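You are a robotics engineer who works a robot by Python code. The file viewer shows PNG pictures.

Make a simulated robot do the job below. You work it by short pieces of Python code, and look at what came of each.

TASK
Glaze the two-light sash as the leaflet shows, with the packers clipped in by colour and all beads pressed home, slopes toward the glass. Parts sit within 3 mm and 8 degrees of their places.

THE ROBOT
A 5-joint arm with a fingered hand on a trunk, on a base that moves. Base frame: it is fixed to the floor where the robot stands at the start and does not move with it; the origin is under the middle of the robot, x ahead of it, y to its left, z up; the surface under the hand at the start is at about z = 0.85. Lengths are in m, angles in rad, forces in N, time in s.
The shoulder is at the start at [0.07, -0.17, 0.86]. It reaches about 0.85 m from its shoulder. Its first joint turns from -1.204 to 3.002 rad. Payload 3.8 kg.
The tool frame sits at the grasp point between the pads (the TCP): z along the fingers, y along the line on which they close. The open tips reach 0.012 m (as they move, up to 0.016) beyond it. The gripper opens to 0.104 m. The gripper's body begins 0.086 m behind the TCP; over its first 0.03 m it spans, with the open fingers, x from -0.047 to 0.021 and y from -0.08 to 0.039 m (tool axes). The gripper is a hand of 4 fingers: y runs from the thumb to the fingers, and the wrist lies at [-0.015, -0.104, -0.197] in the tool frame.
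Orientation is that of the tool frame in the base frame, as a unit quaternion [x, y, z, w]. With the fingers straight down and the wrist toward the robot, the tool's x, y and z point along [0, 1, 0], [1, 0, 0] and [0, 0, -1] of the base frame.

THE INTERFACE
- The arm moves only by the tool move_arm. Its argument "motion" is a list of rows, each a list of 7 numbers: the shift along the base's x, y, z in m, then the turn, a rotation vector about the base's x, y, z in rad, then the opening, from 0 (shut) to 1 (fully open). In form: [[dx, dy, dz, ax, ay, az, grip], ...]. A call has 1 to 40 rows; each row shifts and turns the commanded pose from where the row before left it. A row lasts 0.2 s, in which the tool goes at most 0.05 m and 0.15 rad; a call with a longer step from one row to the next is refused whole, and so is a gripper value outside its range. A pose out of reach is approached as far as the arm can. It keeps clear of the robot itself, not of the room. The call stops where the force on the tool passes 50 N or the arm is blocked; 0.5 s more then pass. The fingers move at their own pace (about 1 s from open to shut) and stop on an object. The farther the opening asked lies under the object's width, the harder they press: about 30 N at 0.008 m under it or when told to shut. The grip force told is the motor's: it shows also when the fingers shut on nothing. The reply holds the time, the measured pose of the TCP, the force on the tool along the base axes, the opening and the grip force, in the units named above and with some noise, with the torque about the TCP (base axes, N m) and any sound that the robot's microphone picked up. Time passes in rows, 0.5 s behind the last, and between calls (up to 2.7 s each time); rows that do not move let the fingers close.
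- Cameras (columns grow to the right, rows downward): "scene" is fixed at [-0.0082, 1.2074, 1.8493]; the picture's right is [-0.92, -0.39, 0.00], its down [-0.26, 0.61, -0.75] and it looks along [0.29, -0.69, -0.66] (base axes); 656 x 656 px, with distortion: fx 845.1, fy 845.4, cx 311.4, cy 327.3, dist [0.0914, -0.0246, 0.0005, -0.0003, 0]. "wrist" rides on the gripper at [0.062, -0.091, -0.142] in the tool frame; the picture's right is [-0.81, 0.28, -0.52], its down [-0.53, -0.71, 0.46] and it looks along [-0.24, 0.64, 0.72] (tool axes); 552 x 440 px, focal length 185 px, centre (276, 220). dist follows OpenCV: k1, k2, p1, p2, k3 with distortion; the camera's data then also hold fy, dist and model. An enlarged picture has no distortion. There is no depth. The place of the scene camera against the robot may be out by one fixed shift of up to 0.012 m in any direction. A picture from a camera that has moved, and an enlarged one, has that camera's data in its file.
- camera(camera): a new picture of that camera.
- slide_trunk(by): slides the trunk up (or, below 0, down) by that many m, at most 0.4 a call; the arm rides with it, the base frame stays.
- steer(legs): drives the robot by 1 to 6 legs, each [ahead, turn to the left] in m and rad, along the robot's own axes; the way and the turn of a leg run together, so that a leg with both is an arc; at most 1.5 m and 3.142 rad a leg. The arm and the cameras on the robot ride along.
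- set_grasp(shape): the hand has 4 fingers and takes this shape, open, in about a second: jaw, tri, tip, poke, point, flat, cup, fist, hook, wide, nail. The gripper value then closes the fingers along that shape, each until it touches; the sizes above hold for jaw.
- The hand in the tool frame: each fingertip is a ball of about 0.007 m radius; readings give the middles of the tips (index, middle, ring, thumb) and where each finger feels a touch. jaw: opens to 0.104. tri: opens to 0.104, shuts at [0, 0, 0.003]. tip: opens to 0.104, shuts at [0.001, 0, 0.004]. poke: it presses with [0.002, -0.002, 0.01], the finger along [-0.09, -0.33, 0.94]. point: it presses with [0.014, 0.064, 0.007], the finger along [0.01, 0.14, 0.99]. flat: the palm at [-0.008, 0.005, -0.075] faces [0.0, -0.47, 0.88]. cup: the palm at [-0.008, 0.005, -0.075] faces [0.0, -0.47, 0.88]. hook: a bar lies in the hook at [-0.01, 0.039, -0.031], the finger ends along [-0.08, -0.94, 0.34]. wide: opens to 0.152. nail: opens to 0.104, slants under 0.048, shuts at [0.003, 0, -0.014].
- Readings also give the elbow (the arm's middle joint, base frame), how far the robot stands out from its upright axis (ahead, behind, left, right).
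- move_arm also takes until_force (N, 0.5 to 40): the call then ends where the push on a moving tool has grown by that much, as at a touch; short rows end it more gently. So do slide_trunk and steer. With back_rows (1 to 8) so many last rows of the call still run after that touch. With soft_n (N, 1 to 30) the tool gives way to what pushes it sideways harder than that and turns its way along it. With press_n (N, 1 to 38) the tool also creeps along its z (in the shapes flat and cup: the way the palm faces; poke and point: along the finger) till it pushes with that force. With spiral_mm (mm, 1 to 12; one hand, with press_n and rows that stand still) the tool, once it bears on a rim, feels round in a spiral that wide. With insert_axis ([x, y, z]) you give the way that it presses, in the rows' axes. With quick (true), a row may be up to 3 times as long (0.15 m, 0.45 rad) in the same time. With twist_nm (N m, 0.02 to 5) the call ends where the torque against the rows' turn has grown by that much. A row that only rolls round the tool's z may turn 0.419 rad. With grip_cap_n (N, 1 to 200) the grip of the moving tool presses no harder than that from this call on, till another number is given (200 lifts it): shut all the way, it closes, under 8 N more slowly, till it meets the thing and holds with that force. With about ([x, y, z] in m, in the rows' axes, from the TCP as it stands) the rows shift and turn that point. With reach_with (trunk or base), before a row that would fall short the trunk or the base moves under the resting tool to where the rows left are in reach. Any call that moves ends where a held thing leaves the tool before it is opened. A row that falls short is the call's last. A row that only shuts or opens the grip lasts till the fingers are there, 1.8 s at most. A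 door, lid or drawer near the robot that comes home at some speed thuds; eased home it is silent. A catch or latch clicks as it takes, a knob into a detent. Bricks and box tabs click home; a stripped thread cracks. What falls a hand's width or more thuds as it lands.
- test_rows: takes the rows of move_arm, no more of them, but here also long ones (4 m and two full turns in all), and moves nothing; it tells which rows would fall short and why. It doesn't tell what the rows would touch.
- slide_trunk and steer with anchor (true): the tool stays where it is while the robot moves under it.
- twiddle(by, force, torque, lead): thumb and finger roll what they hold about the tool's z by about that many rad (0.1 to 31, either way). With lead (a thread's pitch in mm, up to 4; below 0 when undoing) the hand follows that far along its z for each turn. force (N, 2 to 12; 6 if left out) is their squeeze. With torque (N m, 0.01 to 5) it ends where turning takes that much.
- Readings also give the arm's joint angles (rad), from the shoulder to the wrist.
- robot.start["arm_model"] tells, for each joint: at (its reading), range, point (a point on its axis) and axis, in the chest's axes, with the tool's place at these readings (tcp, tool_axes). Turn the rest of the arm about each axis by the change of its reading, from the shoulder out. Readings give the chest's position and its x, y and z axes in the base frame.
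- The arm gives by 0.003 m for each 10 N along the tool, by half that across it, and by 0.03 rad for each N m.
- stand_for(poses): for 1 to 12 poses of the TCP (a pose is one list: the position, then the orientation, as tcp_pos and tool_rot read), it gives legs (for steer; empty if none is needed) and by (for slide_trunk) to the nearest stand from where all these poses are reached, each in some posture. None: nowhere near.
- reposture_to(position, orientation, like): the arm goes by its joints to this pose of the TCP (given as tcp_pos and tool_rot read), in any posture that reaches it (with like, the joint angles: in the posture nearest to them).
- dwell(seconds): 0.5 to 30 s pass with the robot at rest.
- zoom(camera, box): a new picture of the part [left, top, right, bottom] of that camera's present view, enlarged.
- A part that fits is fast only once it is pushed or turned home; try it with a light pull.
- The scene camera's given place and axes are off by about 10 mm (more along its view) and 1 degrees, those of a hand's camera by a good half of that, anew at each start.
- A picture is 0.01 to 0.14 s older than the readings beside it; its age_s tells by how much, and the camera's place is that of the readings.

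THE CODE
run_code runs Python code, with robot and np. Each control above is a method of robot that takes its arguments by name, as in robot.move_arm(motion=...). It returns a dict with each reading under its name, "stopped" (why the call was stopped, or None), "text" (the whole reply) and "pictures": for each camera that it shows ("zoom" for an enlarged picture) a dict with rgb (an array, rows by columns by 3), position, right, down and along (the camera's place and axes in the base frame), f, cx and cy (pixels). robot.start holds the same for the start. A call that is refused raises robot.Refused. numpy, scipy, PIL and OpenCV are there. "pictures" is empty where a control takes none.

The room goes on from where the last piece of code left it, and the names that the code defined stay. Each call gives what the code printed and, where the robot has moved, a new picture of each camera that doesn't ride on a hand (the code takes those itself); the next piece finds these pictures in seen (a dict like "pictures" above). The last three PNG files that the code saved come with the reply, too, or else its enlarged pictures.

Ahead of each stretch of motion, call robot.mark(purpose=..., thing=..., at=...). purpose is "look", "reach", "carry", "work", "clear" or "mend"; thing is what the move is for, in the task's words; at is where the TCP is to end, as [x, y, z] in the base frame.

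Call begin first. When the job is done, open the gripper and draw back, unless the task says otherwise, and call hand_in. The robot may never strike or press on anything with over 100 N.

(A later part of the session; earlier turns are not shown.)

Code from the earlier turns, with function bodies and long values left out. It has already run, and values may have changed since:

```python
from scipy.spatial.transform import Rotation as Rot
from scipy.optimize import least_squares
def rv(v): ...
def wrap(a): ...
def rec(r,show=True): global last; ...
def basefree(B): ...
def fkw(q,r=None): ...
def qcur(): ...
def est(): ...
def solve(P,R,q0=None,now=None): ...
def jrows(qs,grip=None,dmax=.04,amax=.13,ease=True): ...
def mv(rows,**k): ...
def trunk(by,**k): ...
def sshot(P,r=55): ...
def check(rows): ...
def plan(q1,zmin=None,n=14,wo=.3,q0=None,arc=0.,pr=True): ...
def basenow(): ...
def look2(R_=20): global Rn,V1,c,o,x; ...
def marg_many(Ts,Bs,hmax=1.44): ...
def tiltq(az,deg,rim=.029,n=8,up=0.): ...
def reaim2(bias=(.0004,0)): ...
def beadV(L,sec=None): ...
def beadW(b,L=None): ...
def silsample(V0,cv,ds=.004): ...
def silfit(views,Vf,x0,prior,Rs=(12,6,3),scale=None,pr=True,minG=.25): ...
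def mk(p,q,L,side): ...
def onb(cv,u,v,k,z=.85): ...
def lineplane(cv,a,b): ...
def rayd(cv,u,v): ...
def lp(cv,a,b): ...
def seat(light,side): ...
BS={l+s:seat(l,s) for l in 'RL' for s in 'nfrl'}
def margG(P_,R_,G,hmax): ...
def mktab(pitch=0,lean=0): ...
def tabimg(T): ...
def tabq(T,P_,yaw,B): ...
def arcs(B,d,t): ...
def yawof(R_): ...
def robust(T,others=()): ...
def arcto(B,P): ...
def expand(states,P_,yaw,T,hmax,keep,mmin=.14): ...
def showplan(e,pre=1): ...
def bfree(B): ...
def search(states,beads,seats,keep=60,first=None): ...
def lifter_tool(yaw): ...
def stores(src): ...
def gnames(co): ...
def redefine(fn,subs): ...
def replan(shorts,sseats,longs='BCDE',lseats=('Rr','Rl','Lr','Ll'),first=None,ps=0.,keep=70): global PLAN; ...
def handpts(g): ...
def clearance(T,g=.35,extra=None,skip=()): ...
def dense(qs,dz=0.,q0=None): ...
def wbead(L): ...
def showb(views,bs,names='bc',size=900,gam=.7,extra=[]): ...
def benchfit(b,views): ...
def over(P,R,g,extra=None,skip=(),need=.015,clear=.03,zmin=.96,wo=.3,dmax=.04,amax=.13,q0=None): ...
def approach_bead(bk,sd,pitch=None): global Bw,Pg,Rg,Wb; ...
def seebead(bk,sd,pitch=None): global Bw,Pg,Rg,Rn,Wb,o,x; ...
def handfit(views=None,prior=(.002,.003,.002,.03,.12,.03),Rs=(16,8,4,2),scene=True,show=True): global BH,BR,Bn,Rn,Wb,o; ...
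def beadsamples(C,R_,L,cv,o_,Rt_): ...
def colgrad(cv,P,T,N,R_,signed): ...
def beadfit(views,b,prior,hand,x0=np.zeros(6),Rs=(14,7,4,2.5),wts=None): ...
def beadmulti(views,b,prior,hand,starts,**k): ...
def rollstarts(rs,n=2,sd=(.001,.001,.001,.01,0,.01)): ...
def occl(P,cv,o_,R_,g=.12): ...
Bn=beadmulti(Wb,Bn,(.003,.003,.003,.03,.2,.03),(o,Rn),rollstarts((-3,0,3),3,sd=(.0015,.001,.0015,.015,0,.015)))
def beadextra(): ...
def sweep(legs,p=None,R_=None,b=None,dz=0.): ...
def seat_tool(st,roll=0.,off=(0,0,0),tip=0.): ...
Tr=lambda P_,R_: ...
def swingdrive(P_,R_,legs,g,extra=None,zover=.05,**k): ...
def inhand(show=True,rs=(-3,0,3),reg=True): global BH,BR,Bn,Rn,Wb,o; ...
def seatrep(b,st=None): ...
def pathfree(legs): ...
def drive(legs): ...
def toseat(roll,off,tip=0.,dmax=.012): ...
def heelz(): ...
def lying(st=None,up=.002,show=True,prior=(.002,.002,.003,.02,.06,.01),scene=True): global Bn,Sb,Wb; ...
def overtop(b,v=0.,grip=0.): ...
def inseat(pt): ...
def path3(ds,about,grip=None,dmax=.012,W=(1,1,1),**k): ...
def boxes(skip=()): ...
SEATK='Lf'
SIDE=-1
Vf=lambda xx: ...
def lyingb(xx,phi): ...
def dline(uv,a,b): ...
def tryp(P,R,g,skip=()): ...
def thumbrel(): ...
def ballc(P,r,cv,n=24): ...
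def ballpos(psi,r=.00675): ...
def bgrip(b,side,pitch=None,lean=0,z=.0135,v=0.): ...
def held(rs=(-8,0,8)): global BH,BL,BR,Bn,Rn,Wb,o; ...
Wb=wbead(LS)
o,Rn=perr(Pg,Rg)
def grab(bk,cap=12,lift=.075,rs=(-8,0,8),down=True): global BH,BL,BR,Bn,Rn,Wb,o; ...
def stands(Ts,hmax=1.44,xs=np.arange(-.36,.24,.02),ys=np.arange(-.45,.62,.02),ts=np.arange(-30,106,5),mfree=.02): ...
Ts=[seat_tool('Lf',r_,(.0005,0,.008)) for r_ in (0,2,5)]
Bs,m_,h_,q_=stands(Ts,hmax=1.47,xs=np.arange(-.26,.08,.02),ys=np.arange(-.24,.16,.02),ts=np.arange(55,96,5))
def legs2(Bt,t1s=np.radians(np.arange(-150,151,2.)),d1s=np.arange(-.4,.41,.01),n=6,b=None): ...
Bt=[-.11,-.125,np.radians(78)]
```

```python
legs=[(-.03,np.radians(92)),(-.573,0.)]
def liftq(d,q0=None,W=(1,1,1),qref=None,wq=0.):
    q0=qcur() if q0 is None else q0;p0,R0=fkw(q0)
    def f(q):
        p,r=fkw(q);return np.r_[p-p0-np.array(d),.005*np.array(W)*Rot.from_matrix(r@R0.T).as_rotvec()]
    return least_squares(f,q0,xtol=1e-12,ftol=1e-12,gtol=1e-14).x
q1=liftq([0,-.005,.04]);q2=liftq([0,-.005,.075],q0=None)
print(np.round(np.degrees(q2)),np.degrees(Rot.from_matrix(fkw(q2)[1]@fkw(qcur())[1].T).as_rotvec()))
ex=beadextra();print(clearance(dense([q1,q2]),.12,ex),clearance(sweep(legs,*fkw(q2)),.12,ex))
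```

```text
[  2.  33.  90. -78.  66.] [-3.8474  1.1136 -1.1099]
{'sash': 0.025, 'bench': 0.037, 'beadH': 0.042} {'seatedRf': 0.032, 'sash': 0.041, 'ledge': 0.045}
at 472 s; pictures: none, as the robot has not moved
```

```python
rows,path=jrows([q1,q2],dmax=.025);r=mv(rows)
drive(legs);print(last['fingertips'],last['gripper_width'])
held((-3,0,3))
```

```text
t 472.9 tcp [0.3545, -0.0946, 0.9858] F [0.2, 0.0, 0.1] w 0.0105 ff 11.7 chest 1.4840 {'touch': [[0.0096, 0.0081, 0.0054], [-0.0092, 0.008, 0.0038], None, [0.0002, -0.0073, 0.0049]], 'stops so far': 1}
t 480.2 tcp [0.4197, 0.2176, 0.9853] F [0.2, -0.5, -0.7] w 0.0106 ff 12.2 chest 1.4833 {'touch': [[0.0092, 0.0099, 0.0039], [-0.0076, 0.0088, 0.0052], None, [-0.0002, -0.0071, 0.0047]], 'stops so far': 1}
base [-0.116  -0.1194 77.5902]
[[0.0091, 0.0129, 0.0028], [-0.0082, 0.0128, 0.0043], [-0.0247, -0.005, -0.0651], [0.0002, -0.0124, 0.0034]] 0.0106
score 71 of 97 (next [70, 57, 56, 56]) moved mm [ 1.5 -1.1 -0.8] deg (tip, roll, yaw) [-0.7 -0.1  0.6] sd [0.19 0.14 0.39 0.43 0.38 0.19]
BH [ 4.7 10.  17.9] BR [ 0.8  8.2 -0.5] tips in bead frame [[-5.0, -4.3, 14.6], [-4.8, 13.0, 12.8], [20.1, 4.9, 17.4]]
at 480 s; pictures: scene, b.png, c.png
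```

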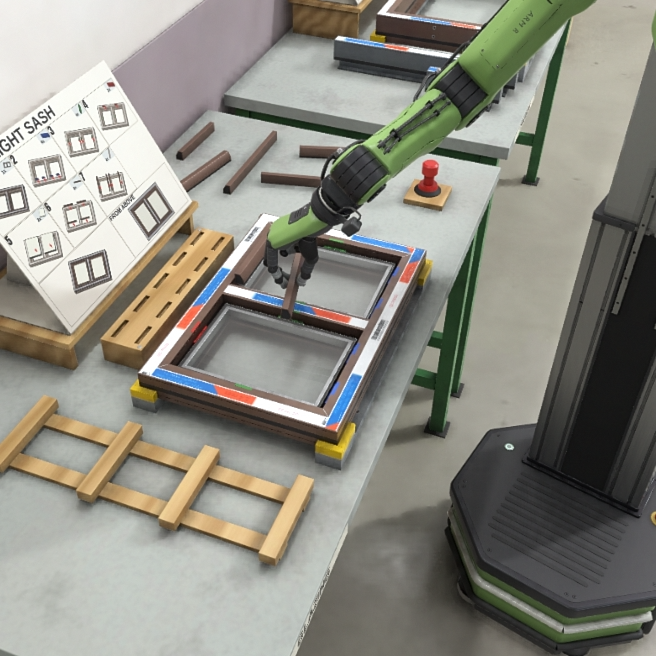

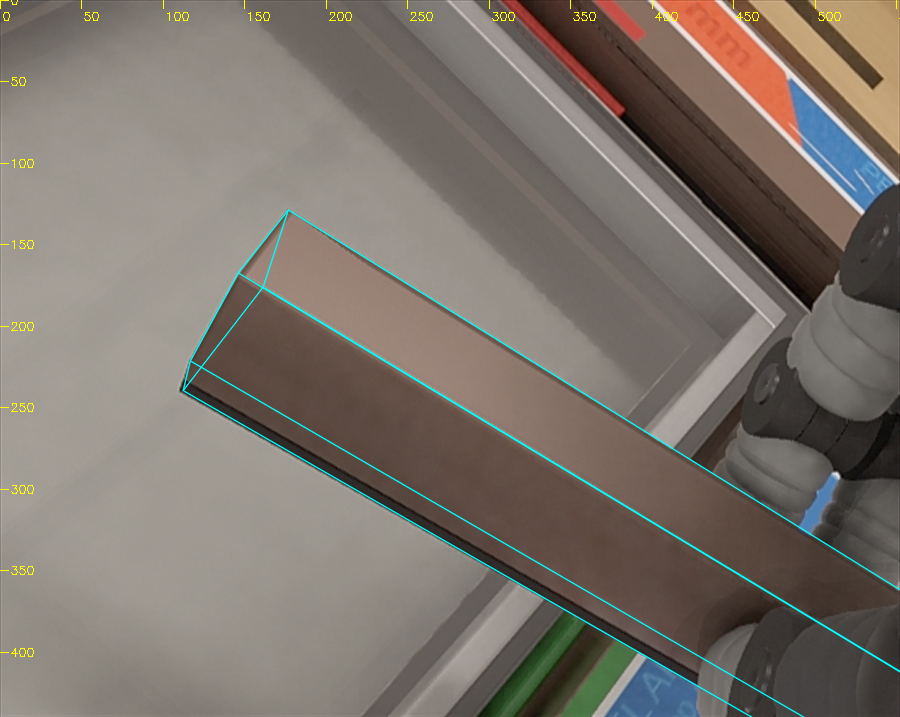

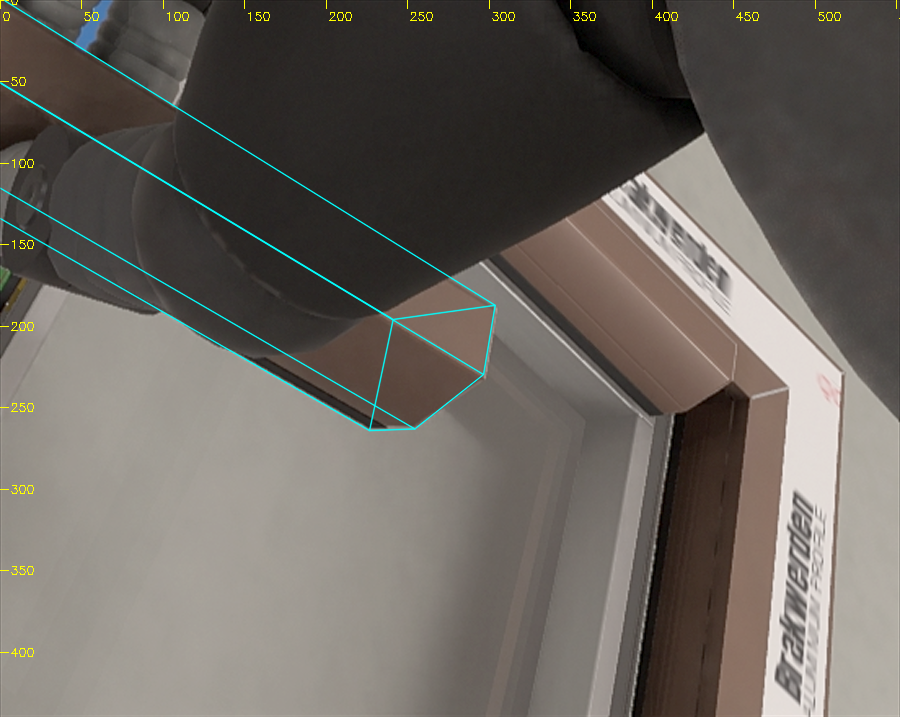

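```python
P_,R_=seat_tool('Lf',1.5,(.001,0,.008));q,dh=solve(P_,R_);print(np.round(np.degrees(q)),dh)
qs=plan(q,zmin=.975,pr=True);cl=clearance(dense(qs),.12,beadextra());print(cl);assert min(cl.values())>.015
rows,path=jrows(qs);check(rows);r=mv(rows)
trunk(.021-heelz())
inhand();print(heelz())
```

```text
[ 39.  33.  46. -71.  58.] -0.1081152237034621
plan: turn-off 1.0 deg, max tilt 6.6, zmin 0.981, step max 0.06 mean 0.06, side 0.002
{'sash': 0.038, 'seatedRf': 0.064, 'bench': 0.106}
t 481.8 tcp [0.5396, 0.3138, 1.0426] F [-0.4, 0.4, -0.6] w 0.0106 ff 12.1 chest 1.4837 {'touch': [[0.0094, 0.0089, 0.0041], [-0.0079, 0.0088, 0.0041], None, [-0.0008, -0.0063, 0.0048]], 'stops so far': 1}
t 483.5 tcp [0.5397, 0.3138, 0.9492] F [0.3, 0.5, -0.7] w 0.0106 ff 11.6 chest 1.3909 {'touch': [[0.0081, 0.009, 0.0032], [-0.0085, 0.0091, 0.0046], None, [0.0001, -0.0067, 0.0052]], 'stops so far': 1}
reg pts 11 lines 71 rms 0.17 off mm [-1.8647  1.8549 -0.2247] mrad [ 1.3872 -0.0924 -1.0912]
score 74 of 97 (next [73, 36, 36, 36]) moved mm [-1.7  0.5  0.5] deg (tip, roll, yaw) [-0.6  0.4  0.2] sd [0.17 0.12 0.34 0.38 0.35 0.17]
bead at: off wall 1.4, along 0.7, up 24.8 mm; tip, roll, yaw [-0.7  2.   0.2] heel ends (off wall, up) [[1.6, 25.7], [1.2, 23.9]]
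0.024764198167597895
at 483 s; pictures: scene, b.png, c.png
```

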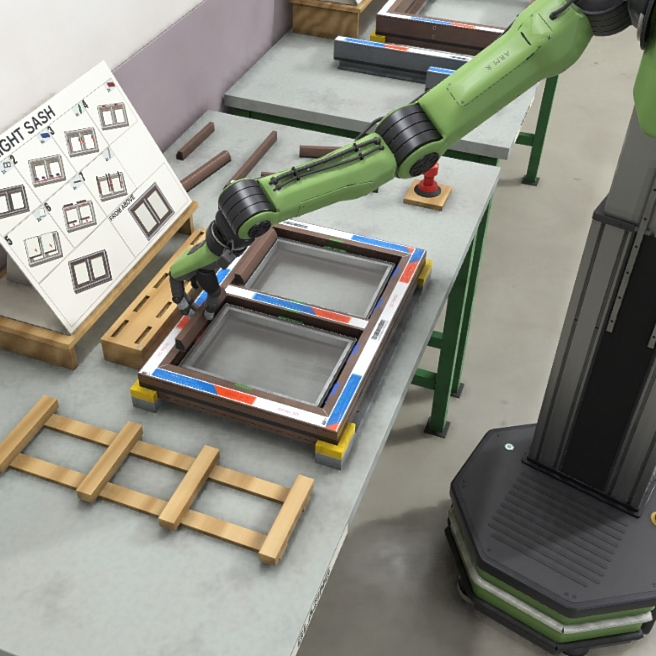

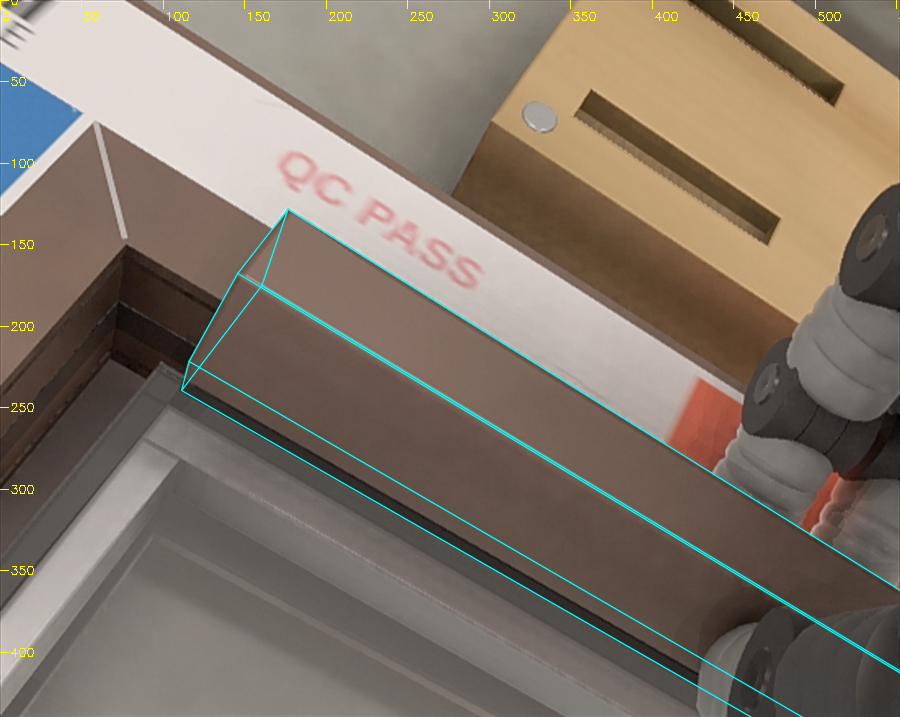

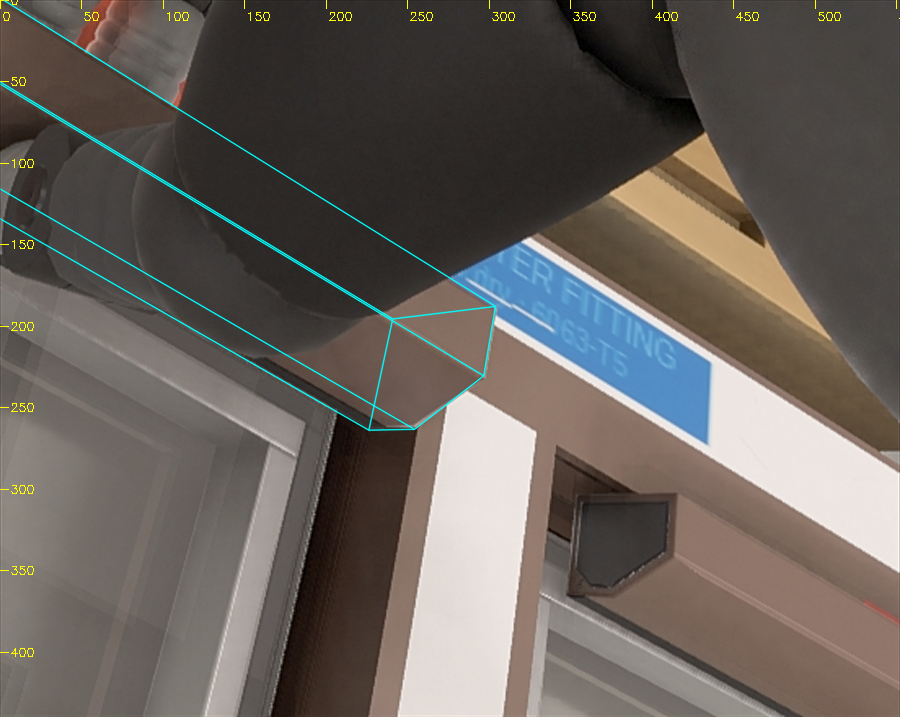

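```python
def tipgap():
    o_,R_=est();T=o_+np.array(last['fingertips'])[[0,1] if SIDE<0 else [3]]@R_.T;return T[:,2].min()-.0075-.9181
print('gap',tipgap())
r=trunk(-tipgap()+.0003,until_force=2);print(r['stopped'],r.get('touch'),tipgap(),heelz())
inhand(show=False)
```

```text
gap 0.01722005936184068
t 485.3 tcp [0.5399, 0.3138, 0.931] F [-0.2, -0.8, -0.3] w 0.0092 ff 11.9 chest 1.3734 {'touch': [[0.0078, 0.0089, 0.004], [-0.0094, 0.0077, 0.0052], None, [0.001, -0.0072, 0.0046]], 'stops so far': 1}
None [[0.0078, 0.0089, 0.004], [-0.0094, 0.0077, 0.0052], None, [0.001, -0.0072, 0.0046]] 0.0006125176716604841 0.007584467659482397
reg pts 14 lines 83 rms 0.17 off mm [-1.0171  2.2679 -0.5261] mrad [ 1.7781 -0.5882 -0.4868]
score 66 of 98 (next [66, 66, 66, 66]) moved mm [0.5 0.1 0.6] deg (tip, roll, yaw) [-1.5  1.1 -2.5] sd [0.19 0.13 0.4  0.43 0.37 0.2 ]
bead at: off wall 2.1, along 0.8, up 8.0 mm; tip, roll, yaw [-2.2  3.1 -2.4] heel ends (off wall, up) [[-0.9, 11.0], [5.2, 5.1]]
at 485 s; pictures: scene, 1584_zoom.png, 1586_zoom.png, 1587_zoom.png
```

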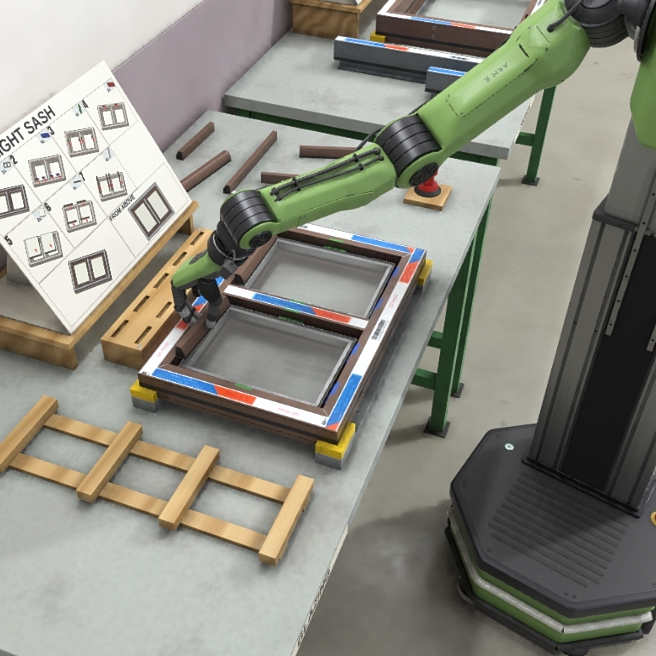

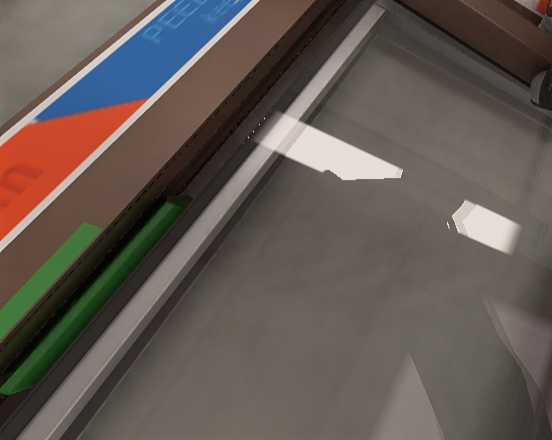

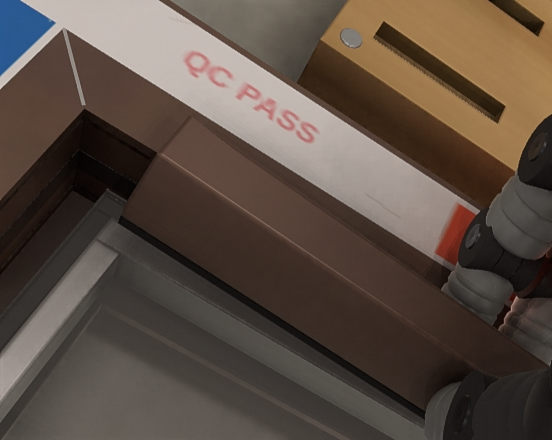

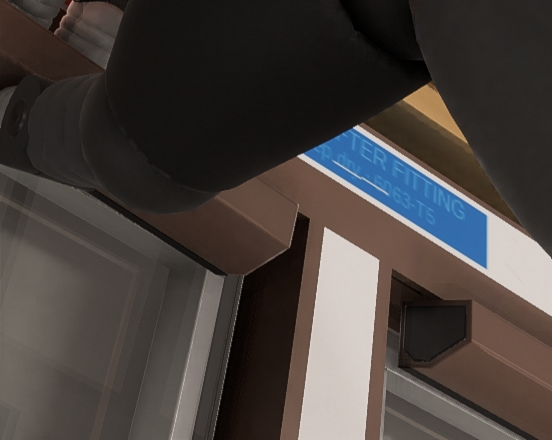

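```python
print(last['fingertips'])
Sb=sshot(BS['Lf']['C']+[0,0,.01],55)
Bn2=beadmulti(Wb+[Sb],Bn,(.0015,.002,.0015,.02,.1,.02),(o,Rn),rollstarts((-3,0,3),2,sd=(.0007,.0007,.0007,.01,0,.01)),Rs=(10,6,4,2.5));seatrep(Bn2)
showb(Wb,[Bn2]);showb([Sb],[Bn2],'a')
```

```text
[[0.0078, 0.0134, 0.0027], [-0.0091, 0.0121, 0.0038], [-0.0247, -0.005, -0.0651], [0.0005, -0.0125, 0.0025]]
score 142 of 208 (next [142, 141, 141, 141]) moved mm [0.1 0.2 0.8] deg (tip, roll, yaw) [-0.6  0.9  0.4] sd [0.06 0.06 0.12 0.11 0.23 0.06]
bead at: off wall 2.0, along 0.9, up 9.0 mm; tip, roll, yaw [-2.8  4.  -2. ] heel ends (off wall, up) [[-0.4, 12.7], [4.5, 5.2]]
at 485 s; pictures: b.png, c.png, a.png
```

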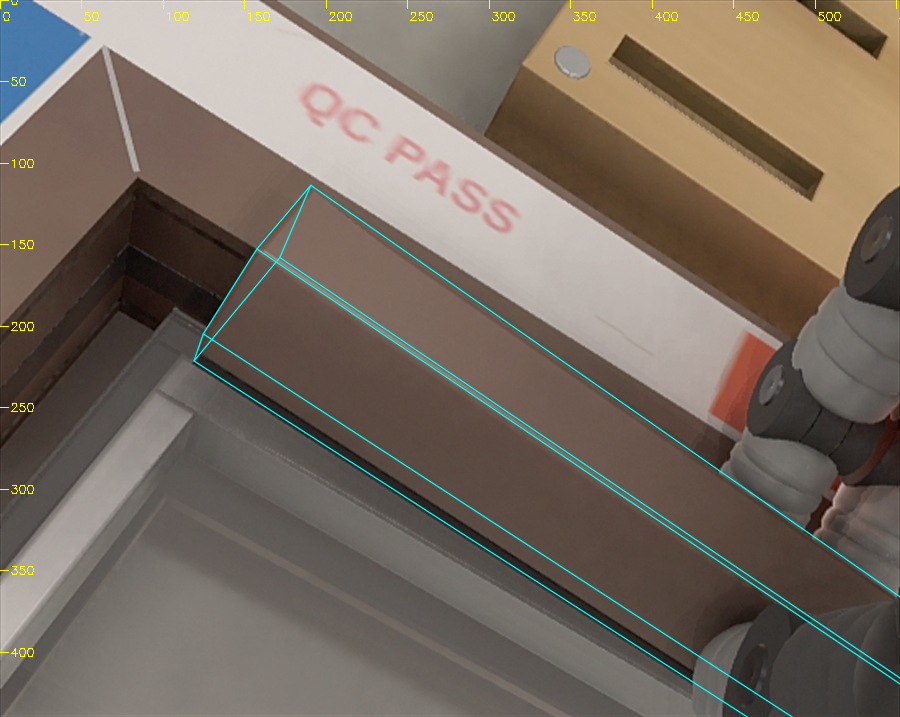

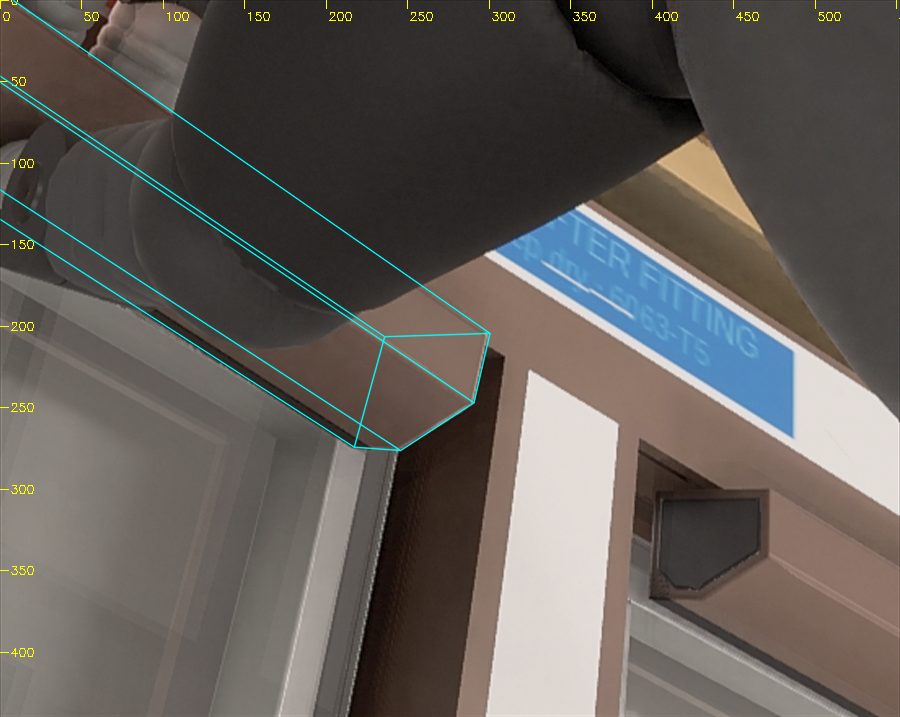

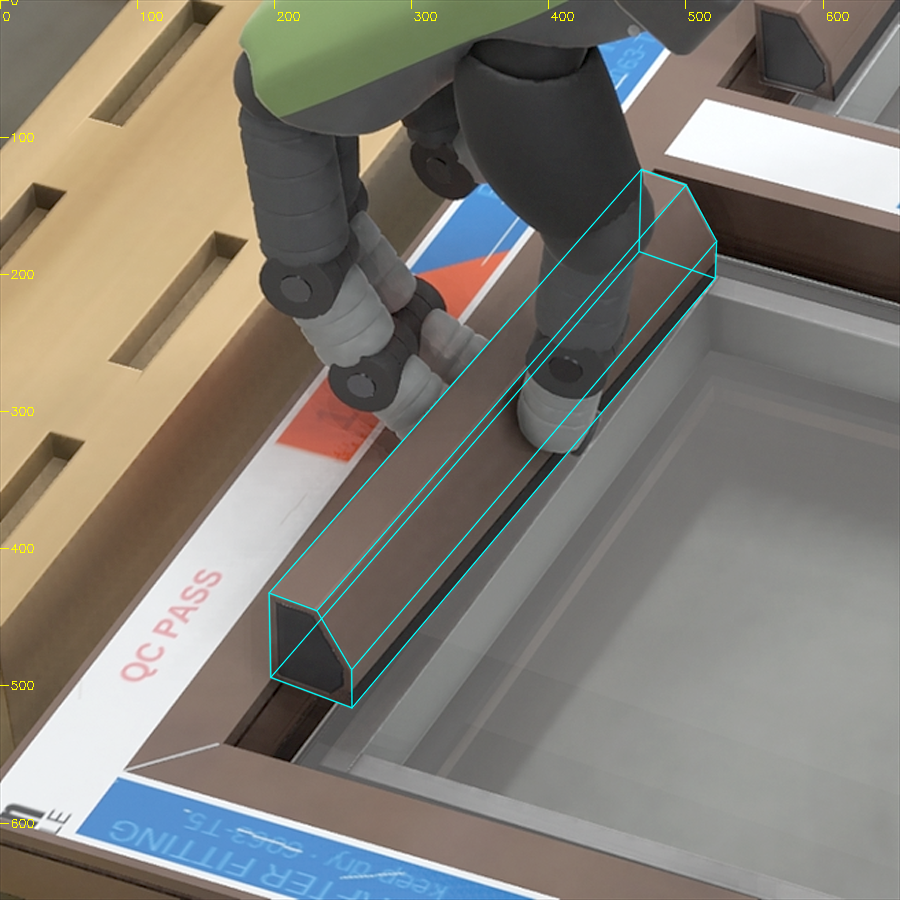

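```python
BH,BR=Rn.T@(Bn2['C']-o),Rn.T@Bn2['R']
Sx,S0=BS['Lf']['R'],BS['Lf']['C']
def path6(steps,about,grip=None,dmax=.012,amax=.04,W=(1,1,1),go=True,**k):
    """steps: (shift of the point 'about', turn) from the present pose; the turn gives way as the 5 joints need"""
    q0=qcur();p0,R0=fkw(q0);a=np.array(about);qs=[];qq=q0
    for d,dR in steps:
        Pt=p0+R0@a+np.array(d);Rg_=(np.eye(3) if dR is None else dR)@R0
        def f(q):
            p,r=fkw(q);return np.r_[p+r@a-Pt,.005*np.array(W)*(Sx.T@Rot.from_matrix(r@Rg_.T).as_rotvec())]
        qq=least_squares(f,qq,xtol=1e-12,ftol=1e-12,gtol=1e-14).x;qs.append(qq)
    print('turn given up (tip, roll, yaw)',np.round(Sx.T@np.degrees(Rot.from_matrix(fkw(qq)[1]@Rg_.T).as_rotvec()),1))
    if not go: return qs
    rows,path=jrows(qs,grip=grip,dmax=dmax,amax=amax);return mv(rows,**k)
dR=rv(Sx@np.radians([2.,-1.5,2.2]))
steps=[(Sx@[.0005,-.0005,0],dR),(Sx@[-.0018,-.0008,0],dR)]
path6(steps,BH,go=False,W=(1,.5,3))
r=path6(steps,BH,W=(1,.5,3),dmax=.002,amax=.02);print(r['fingertips'])
def inhand2(show=True):
    global Wb,Sb,Bn,BH,BR,o,Rn
    look2();Wb=wbead(BL);Sb=sshot(BS[SEATK]['C']+[0,0,.01],55 if BL<.2 else 85);b={'C':o+Rn@BH,'R':Rn@BR,'L':BL}
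    Bn=beadmulti(Wb+[Sb],b,(.0015,.002,.0015,.02,.1,.03),(o,Rn),rollstarts((-3,0,3),2,sd=(.0007,.0007,.0007,.015,0,.02)),Rs=(12,7,4,2.5));BH,BR=Rn.T@(Bn['C']-o),Rn.T@Bn['R'];d=seatrep(Bn)
    if show: showb(Wb,[Bn]);showb([Sb],[Bn],'a')
    return d
inhand2();print(tipgap())
```

```text
turn given up (tip, roll, yaw) [-0.  -0.1  0. ]
turn given up (tip, roll, yaw) [-0.  -0.1  0. ]
t 486.8 tcp [0.5436, 0.314, 0.9319] F [-0.5, -0.5, 0.0] w 0.0094 ff 11.8 chest 1.3734 {'touch': [[0.0079, 0.0087, 0.0038], [-0.0097, 0.0086, 0.0052], None, [-0.0002, -0.0079, 0.0047]], 'stops so far': 1}
[[0.0078, 0.0134, 0.0027], [-0.0091, 0.0121, 0.0038], [-0.0247, -0.005, -0.0651], [-0.0002, -0.0119, 0.0036]]
reg pts 13 lines 83 rms 0.17 off mm [-1.2813  1.4622  0.7856] mrad [ 0.604  -0.7791  1.1388]
score 140 of 205 (next [139, 139, 139, 138]) moved mm [0.  0.2 0.1] deg (tip, roll, yaw) [-0.3 -0.3  0. ] sd [0.06 0.07 0.13 0.11 0.24 0.05]
bead at: off wall -0.0, along 1.0, up 8.8 mm; tip, roll, yaw [-1.2  2.1  0.2] heel ends (off wall, up) [[0.2, 10.3], [-0.3, 7.3]]
0.000440526134059982
at 487 s; pictures: scene, b.png, c.png, a.png
```

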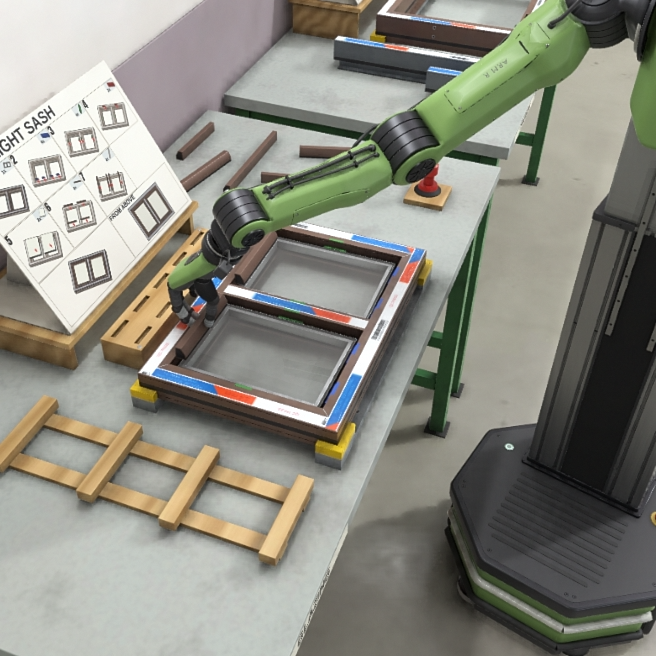

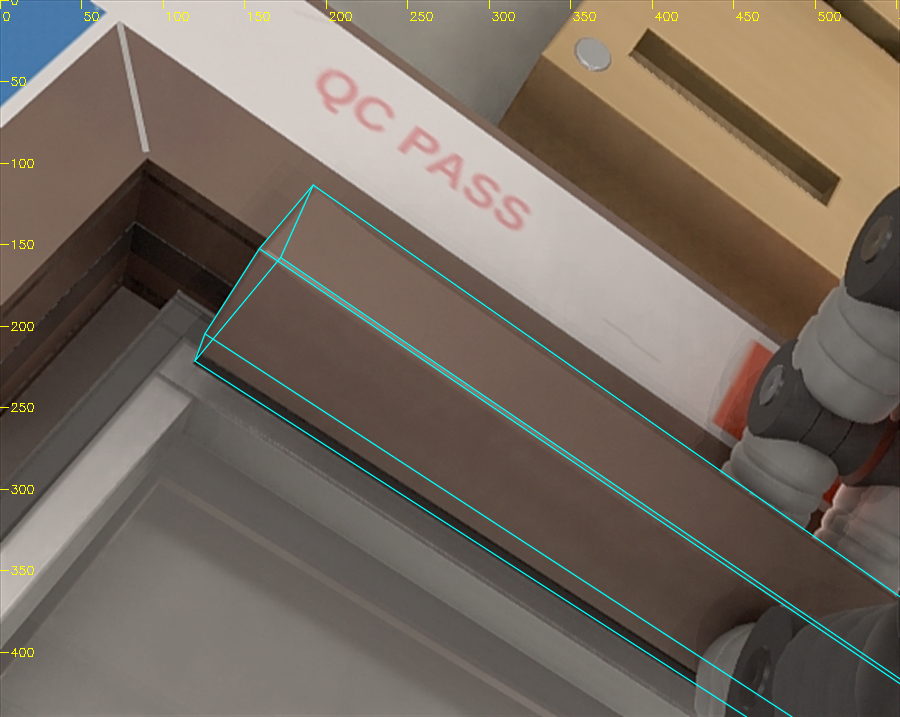

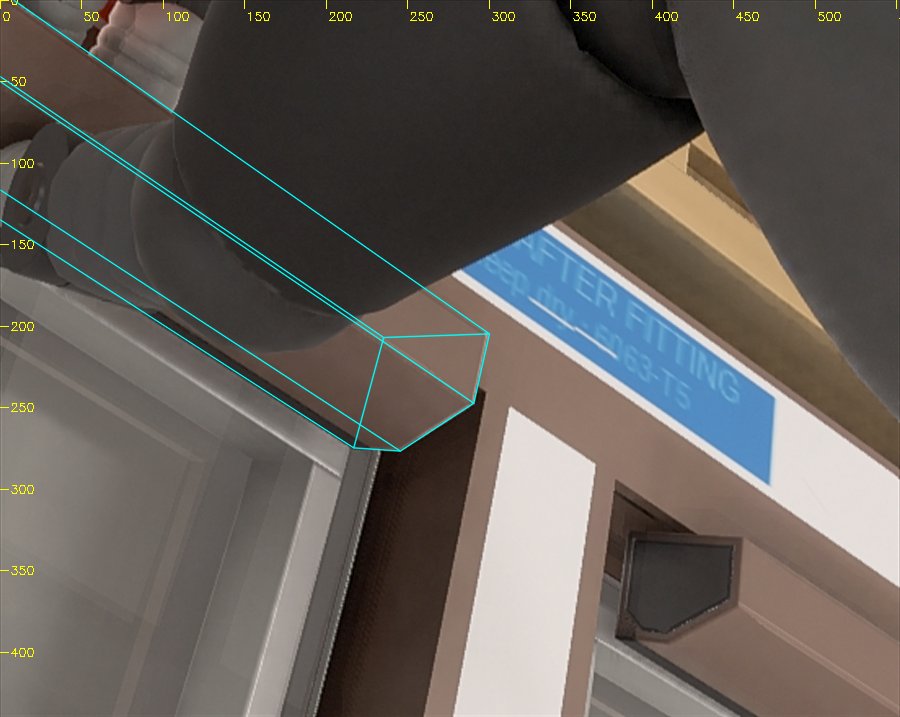

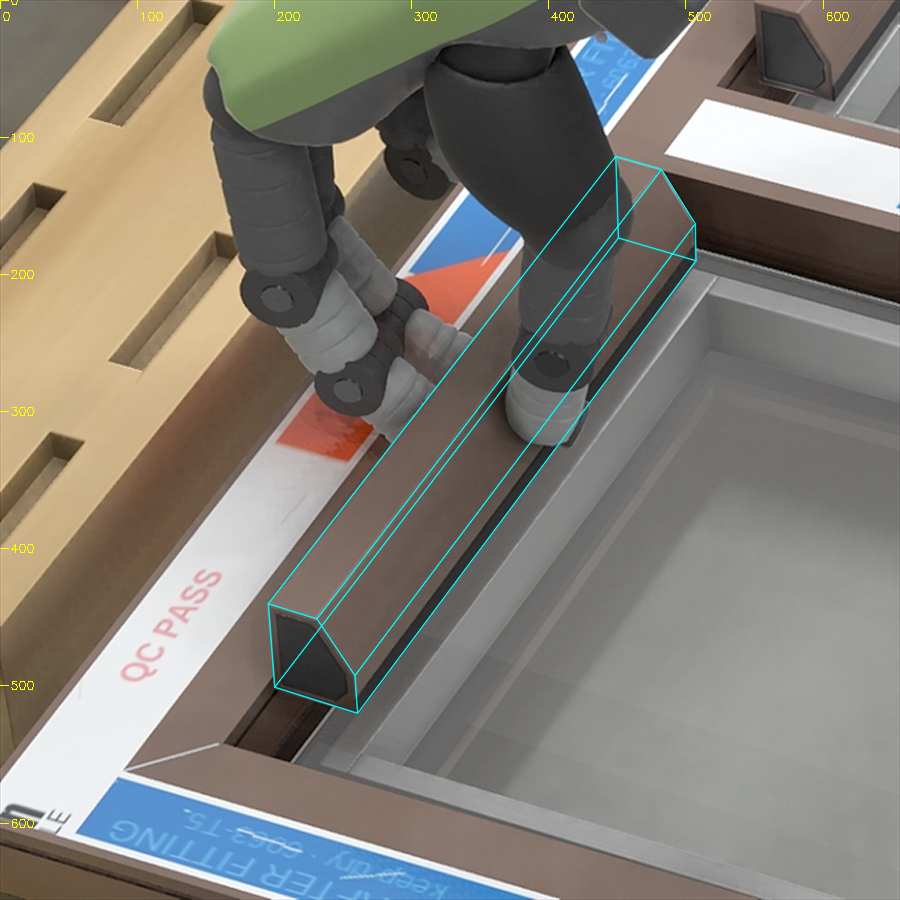

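```python
r=mv([[0,0,0,0,0,0,.16],[0,0,0,0,0,0,.22]]);print(r.get('heard'),r['fingertips'])
d=lying()
```

```text
t 488.3 tcp [0.5425, 0.3141, 0.9328] F [0.4, 0.3, 1.5] w 0.0219 ff 0.0 chest 1.3734 {'mean force': [-0.1, 0.02, 0.32], 'touch': [[0.0102, 0.0195, 0.0125], None, None, None], 'stops so far': 1}
None [[0.0083, 0.0181, 0.0035], [-0.0087, 0.019, 0.004], [-0.0253, -0.0075, -0.0562], [0.0, -0.0178, 0.0029]]
reg pts 15 lines 82 rms 0.14 off mm [-1.129   2.879   0.6681] mrad [ 0.9091 -0.5199 -0.0938]
score 154 of 218 (next [153, 153, 153, 153]) moved mm [ 1.   0.7 -2.2] deg (tip, roll, yaw) [ 0.1  1.  -0.2] sd [0.06 0.07 0.11 0.1  0.23 0.05]
bead at: off wall 1.3, along 0.8, up -0.0 mm; tip, roll, yaw [ 0.1  1.  -0.2] heel ends (off wall, up) [[1.0, -0.1], [1.6, 0.0]]
at 488 s; pictures: scene, b.png, c.png, a.png
```

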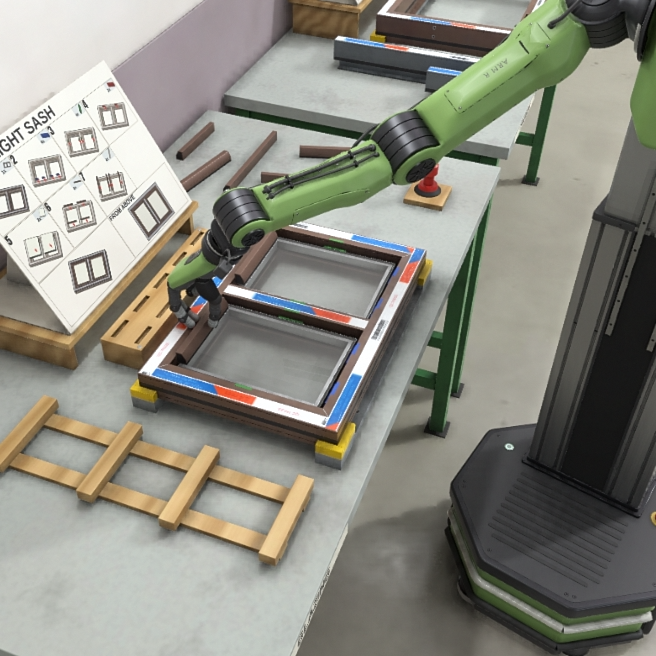

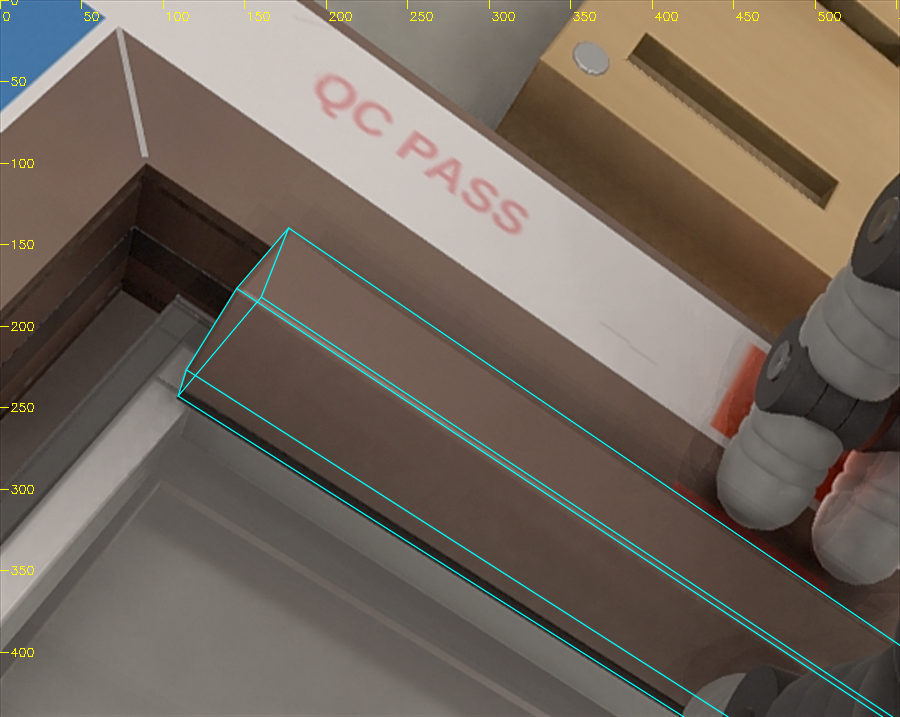

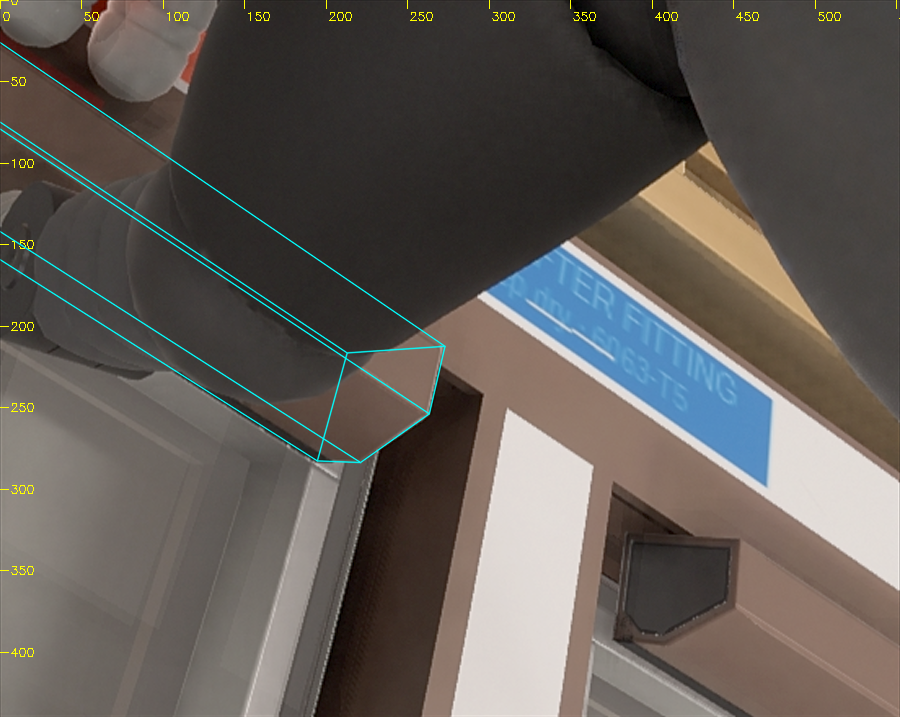

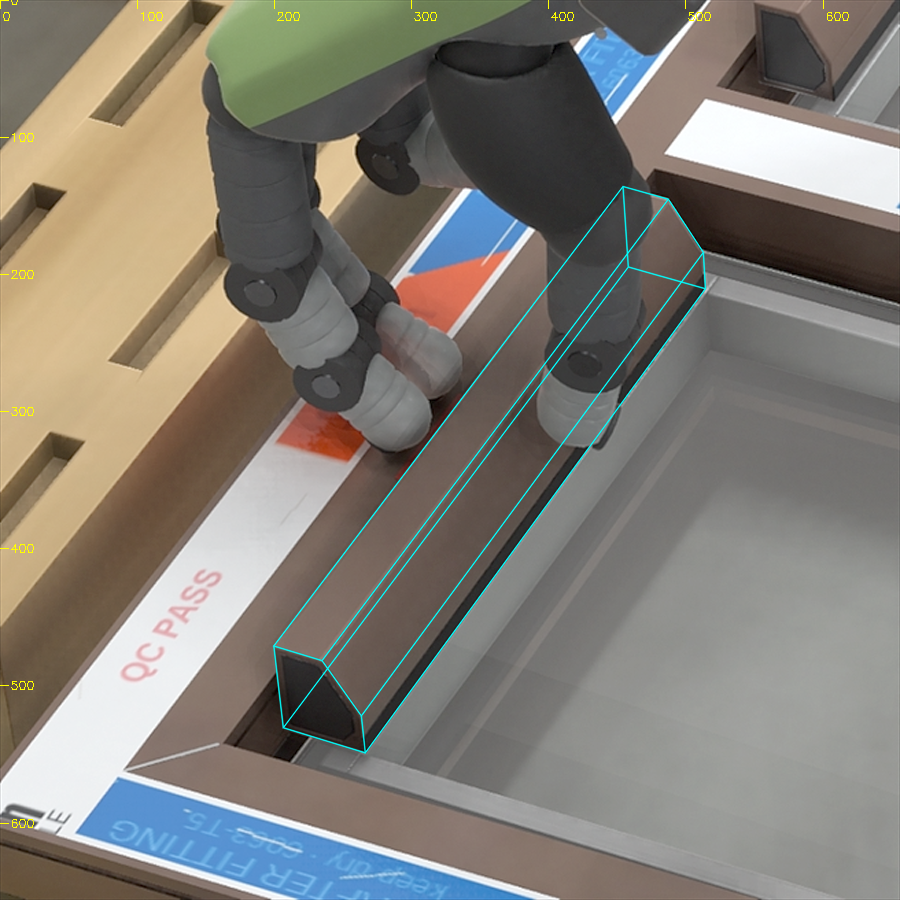

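```python
def digit():
    f=np.array(last['fingertips']);return f[3] if SIDE<0 else (f[0]+f[1])/2
def press(d,v=0.,F=4,lat=.0010):
    """d: where the bead lies in the seat's axes. The glass-side digit goes over its top and presses down and toward the wall"""
    global Sx,S0
    Sx,S0=BS[SEATK]['R'],BS[SEATK]['C'];a=digit();p=inseat(a);print('digit at',np.round(p*1e3,1))
    u=d[0]+.0105;top=max(d[2],0)+.022+.0068
    W_=[[p[0]-.002,(p[1]+v)/2,max(top+.002,p[2])],[u+.003,v,top+.0028],[u+.001,v,top],[u+.001-lat*2.2,v,top-.003]]
    robot.mark(purpose='work',thing=('short' if BL<.2 else 'long')+' bead',at=[float(t) for t in S0+Sx@W_[2]+[0,0,.0035]])
    r=path6([(Sx@(np.array(w)-p),None) for w in W_],a,dmax=.005,until_force=F)
    print(r['stopped'],'heard',r.get('heard'),'digit at',np.round(inseat(a)*1e3,1));return r
r=press(d)
d=lying(up=0)
```

```text
digit at [26.5  5.8 26. ]
turn given up (tip, roll, yaw) [-1.5 -0.5  0.5]
t 490.0 tcp [0.5587, 0.3202, 0.9336] F [-0.1, -0.5, 3.5] w 0.0219 ff 0.0 chest 1.3724 {'touch': [None, None, None, [0.0003, -0.016, 0.0083]], 'heard': 'snap', 'stops so far': 1}
None heard snap digit at [12.5 -1.4 28.1]
reg pts 13 lines 82 rms 0.23 off mm [-0.1785  2.2653 -0.5063] mrad [ 0.6627 -0.655   2.3762]
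score 152 of 230 (next [152, 151, 151, 151]) moved mm [-0.1  0.7 -0.1] deg (tip, roll, yaw) [ 0.  -3.3 -0.3] sd [0.05 0.06 0.1  0.08 0.23 0.05]
bead at: off wall 1.2, along 0.8, up -0.6 mm; tip, roll, yaw [ 0.  -3.3 -0.3] heel ends (off wall, up) [[0.8, -0.6], [1.6, -0.5]]
at 490 s; pictures: scene, b.png, c.png, a.png
```

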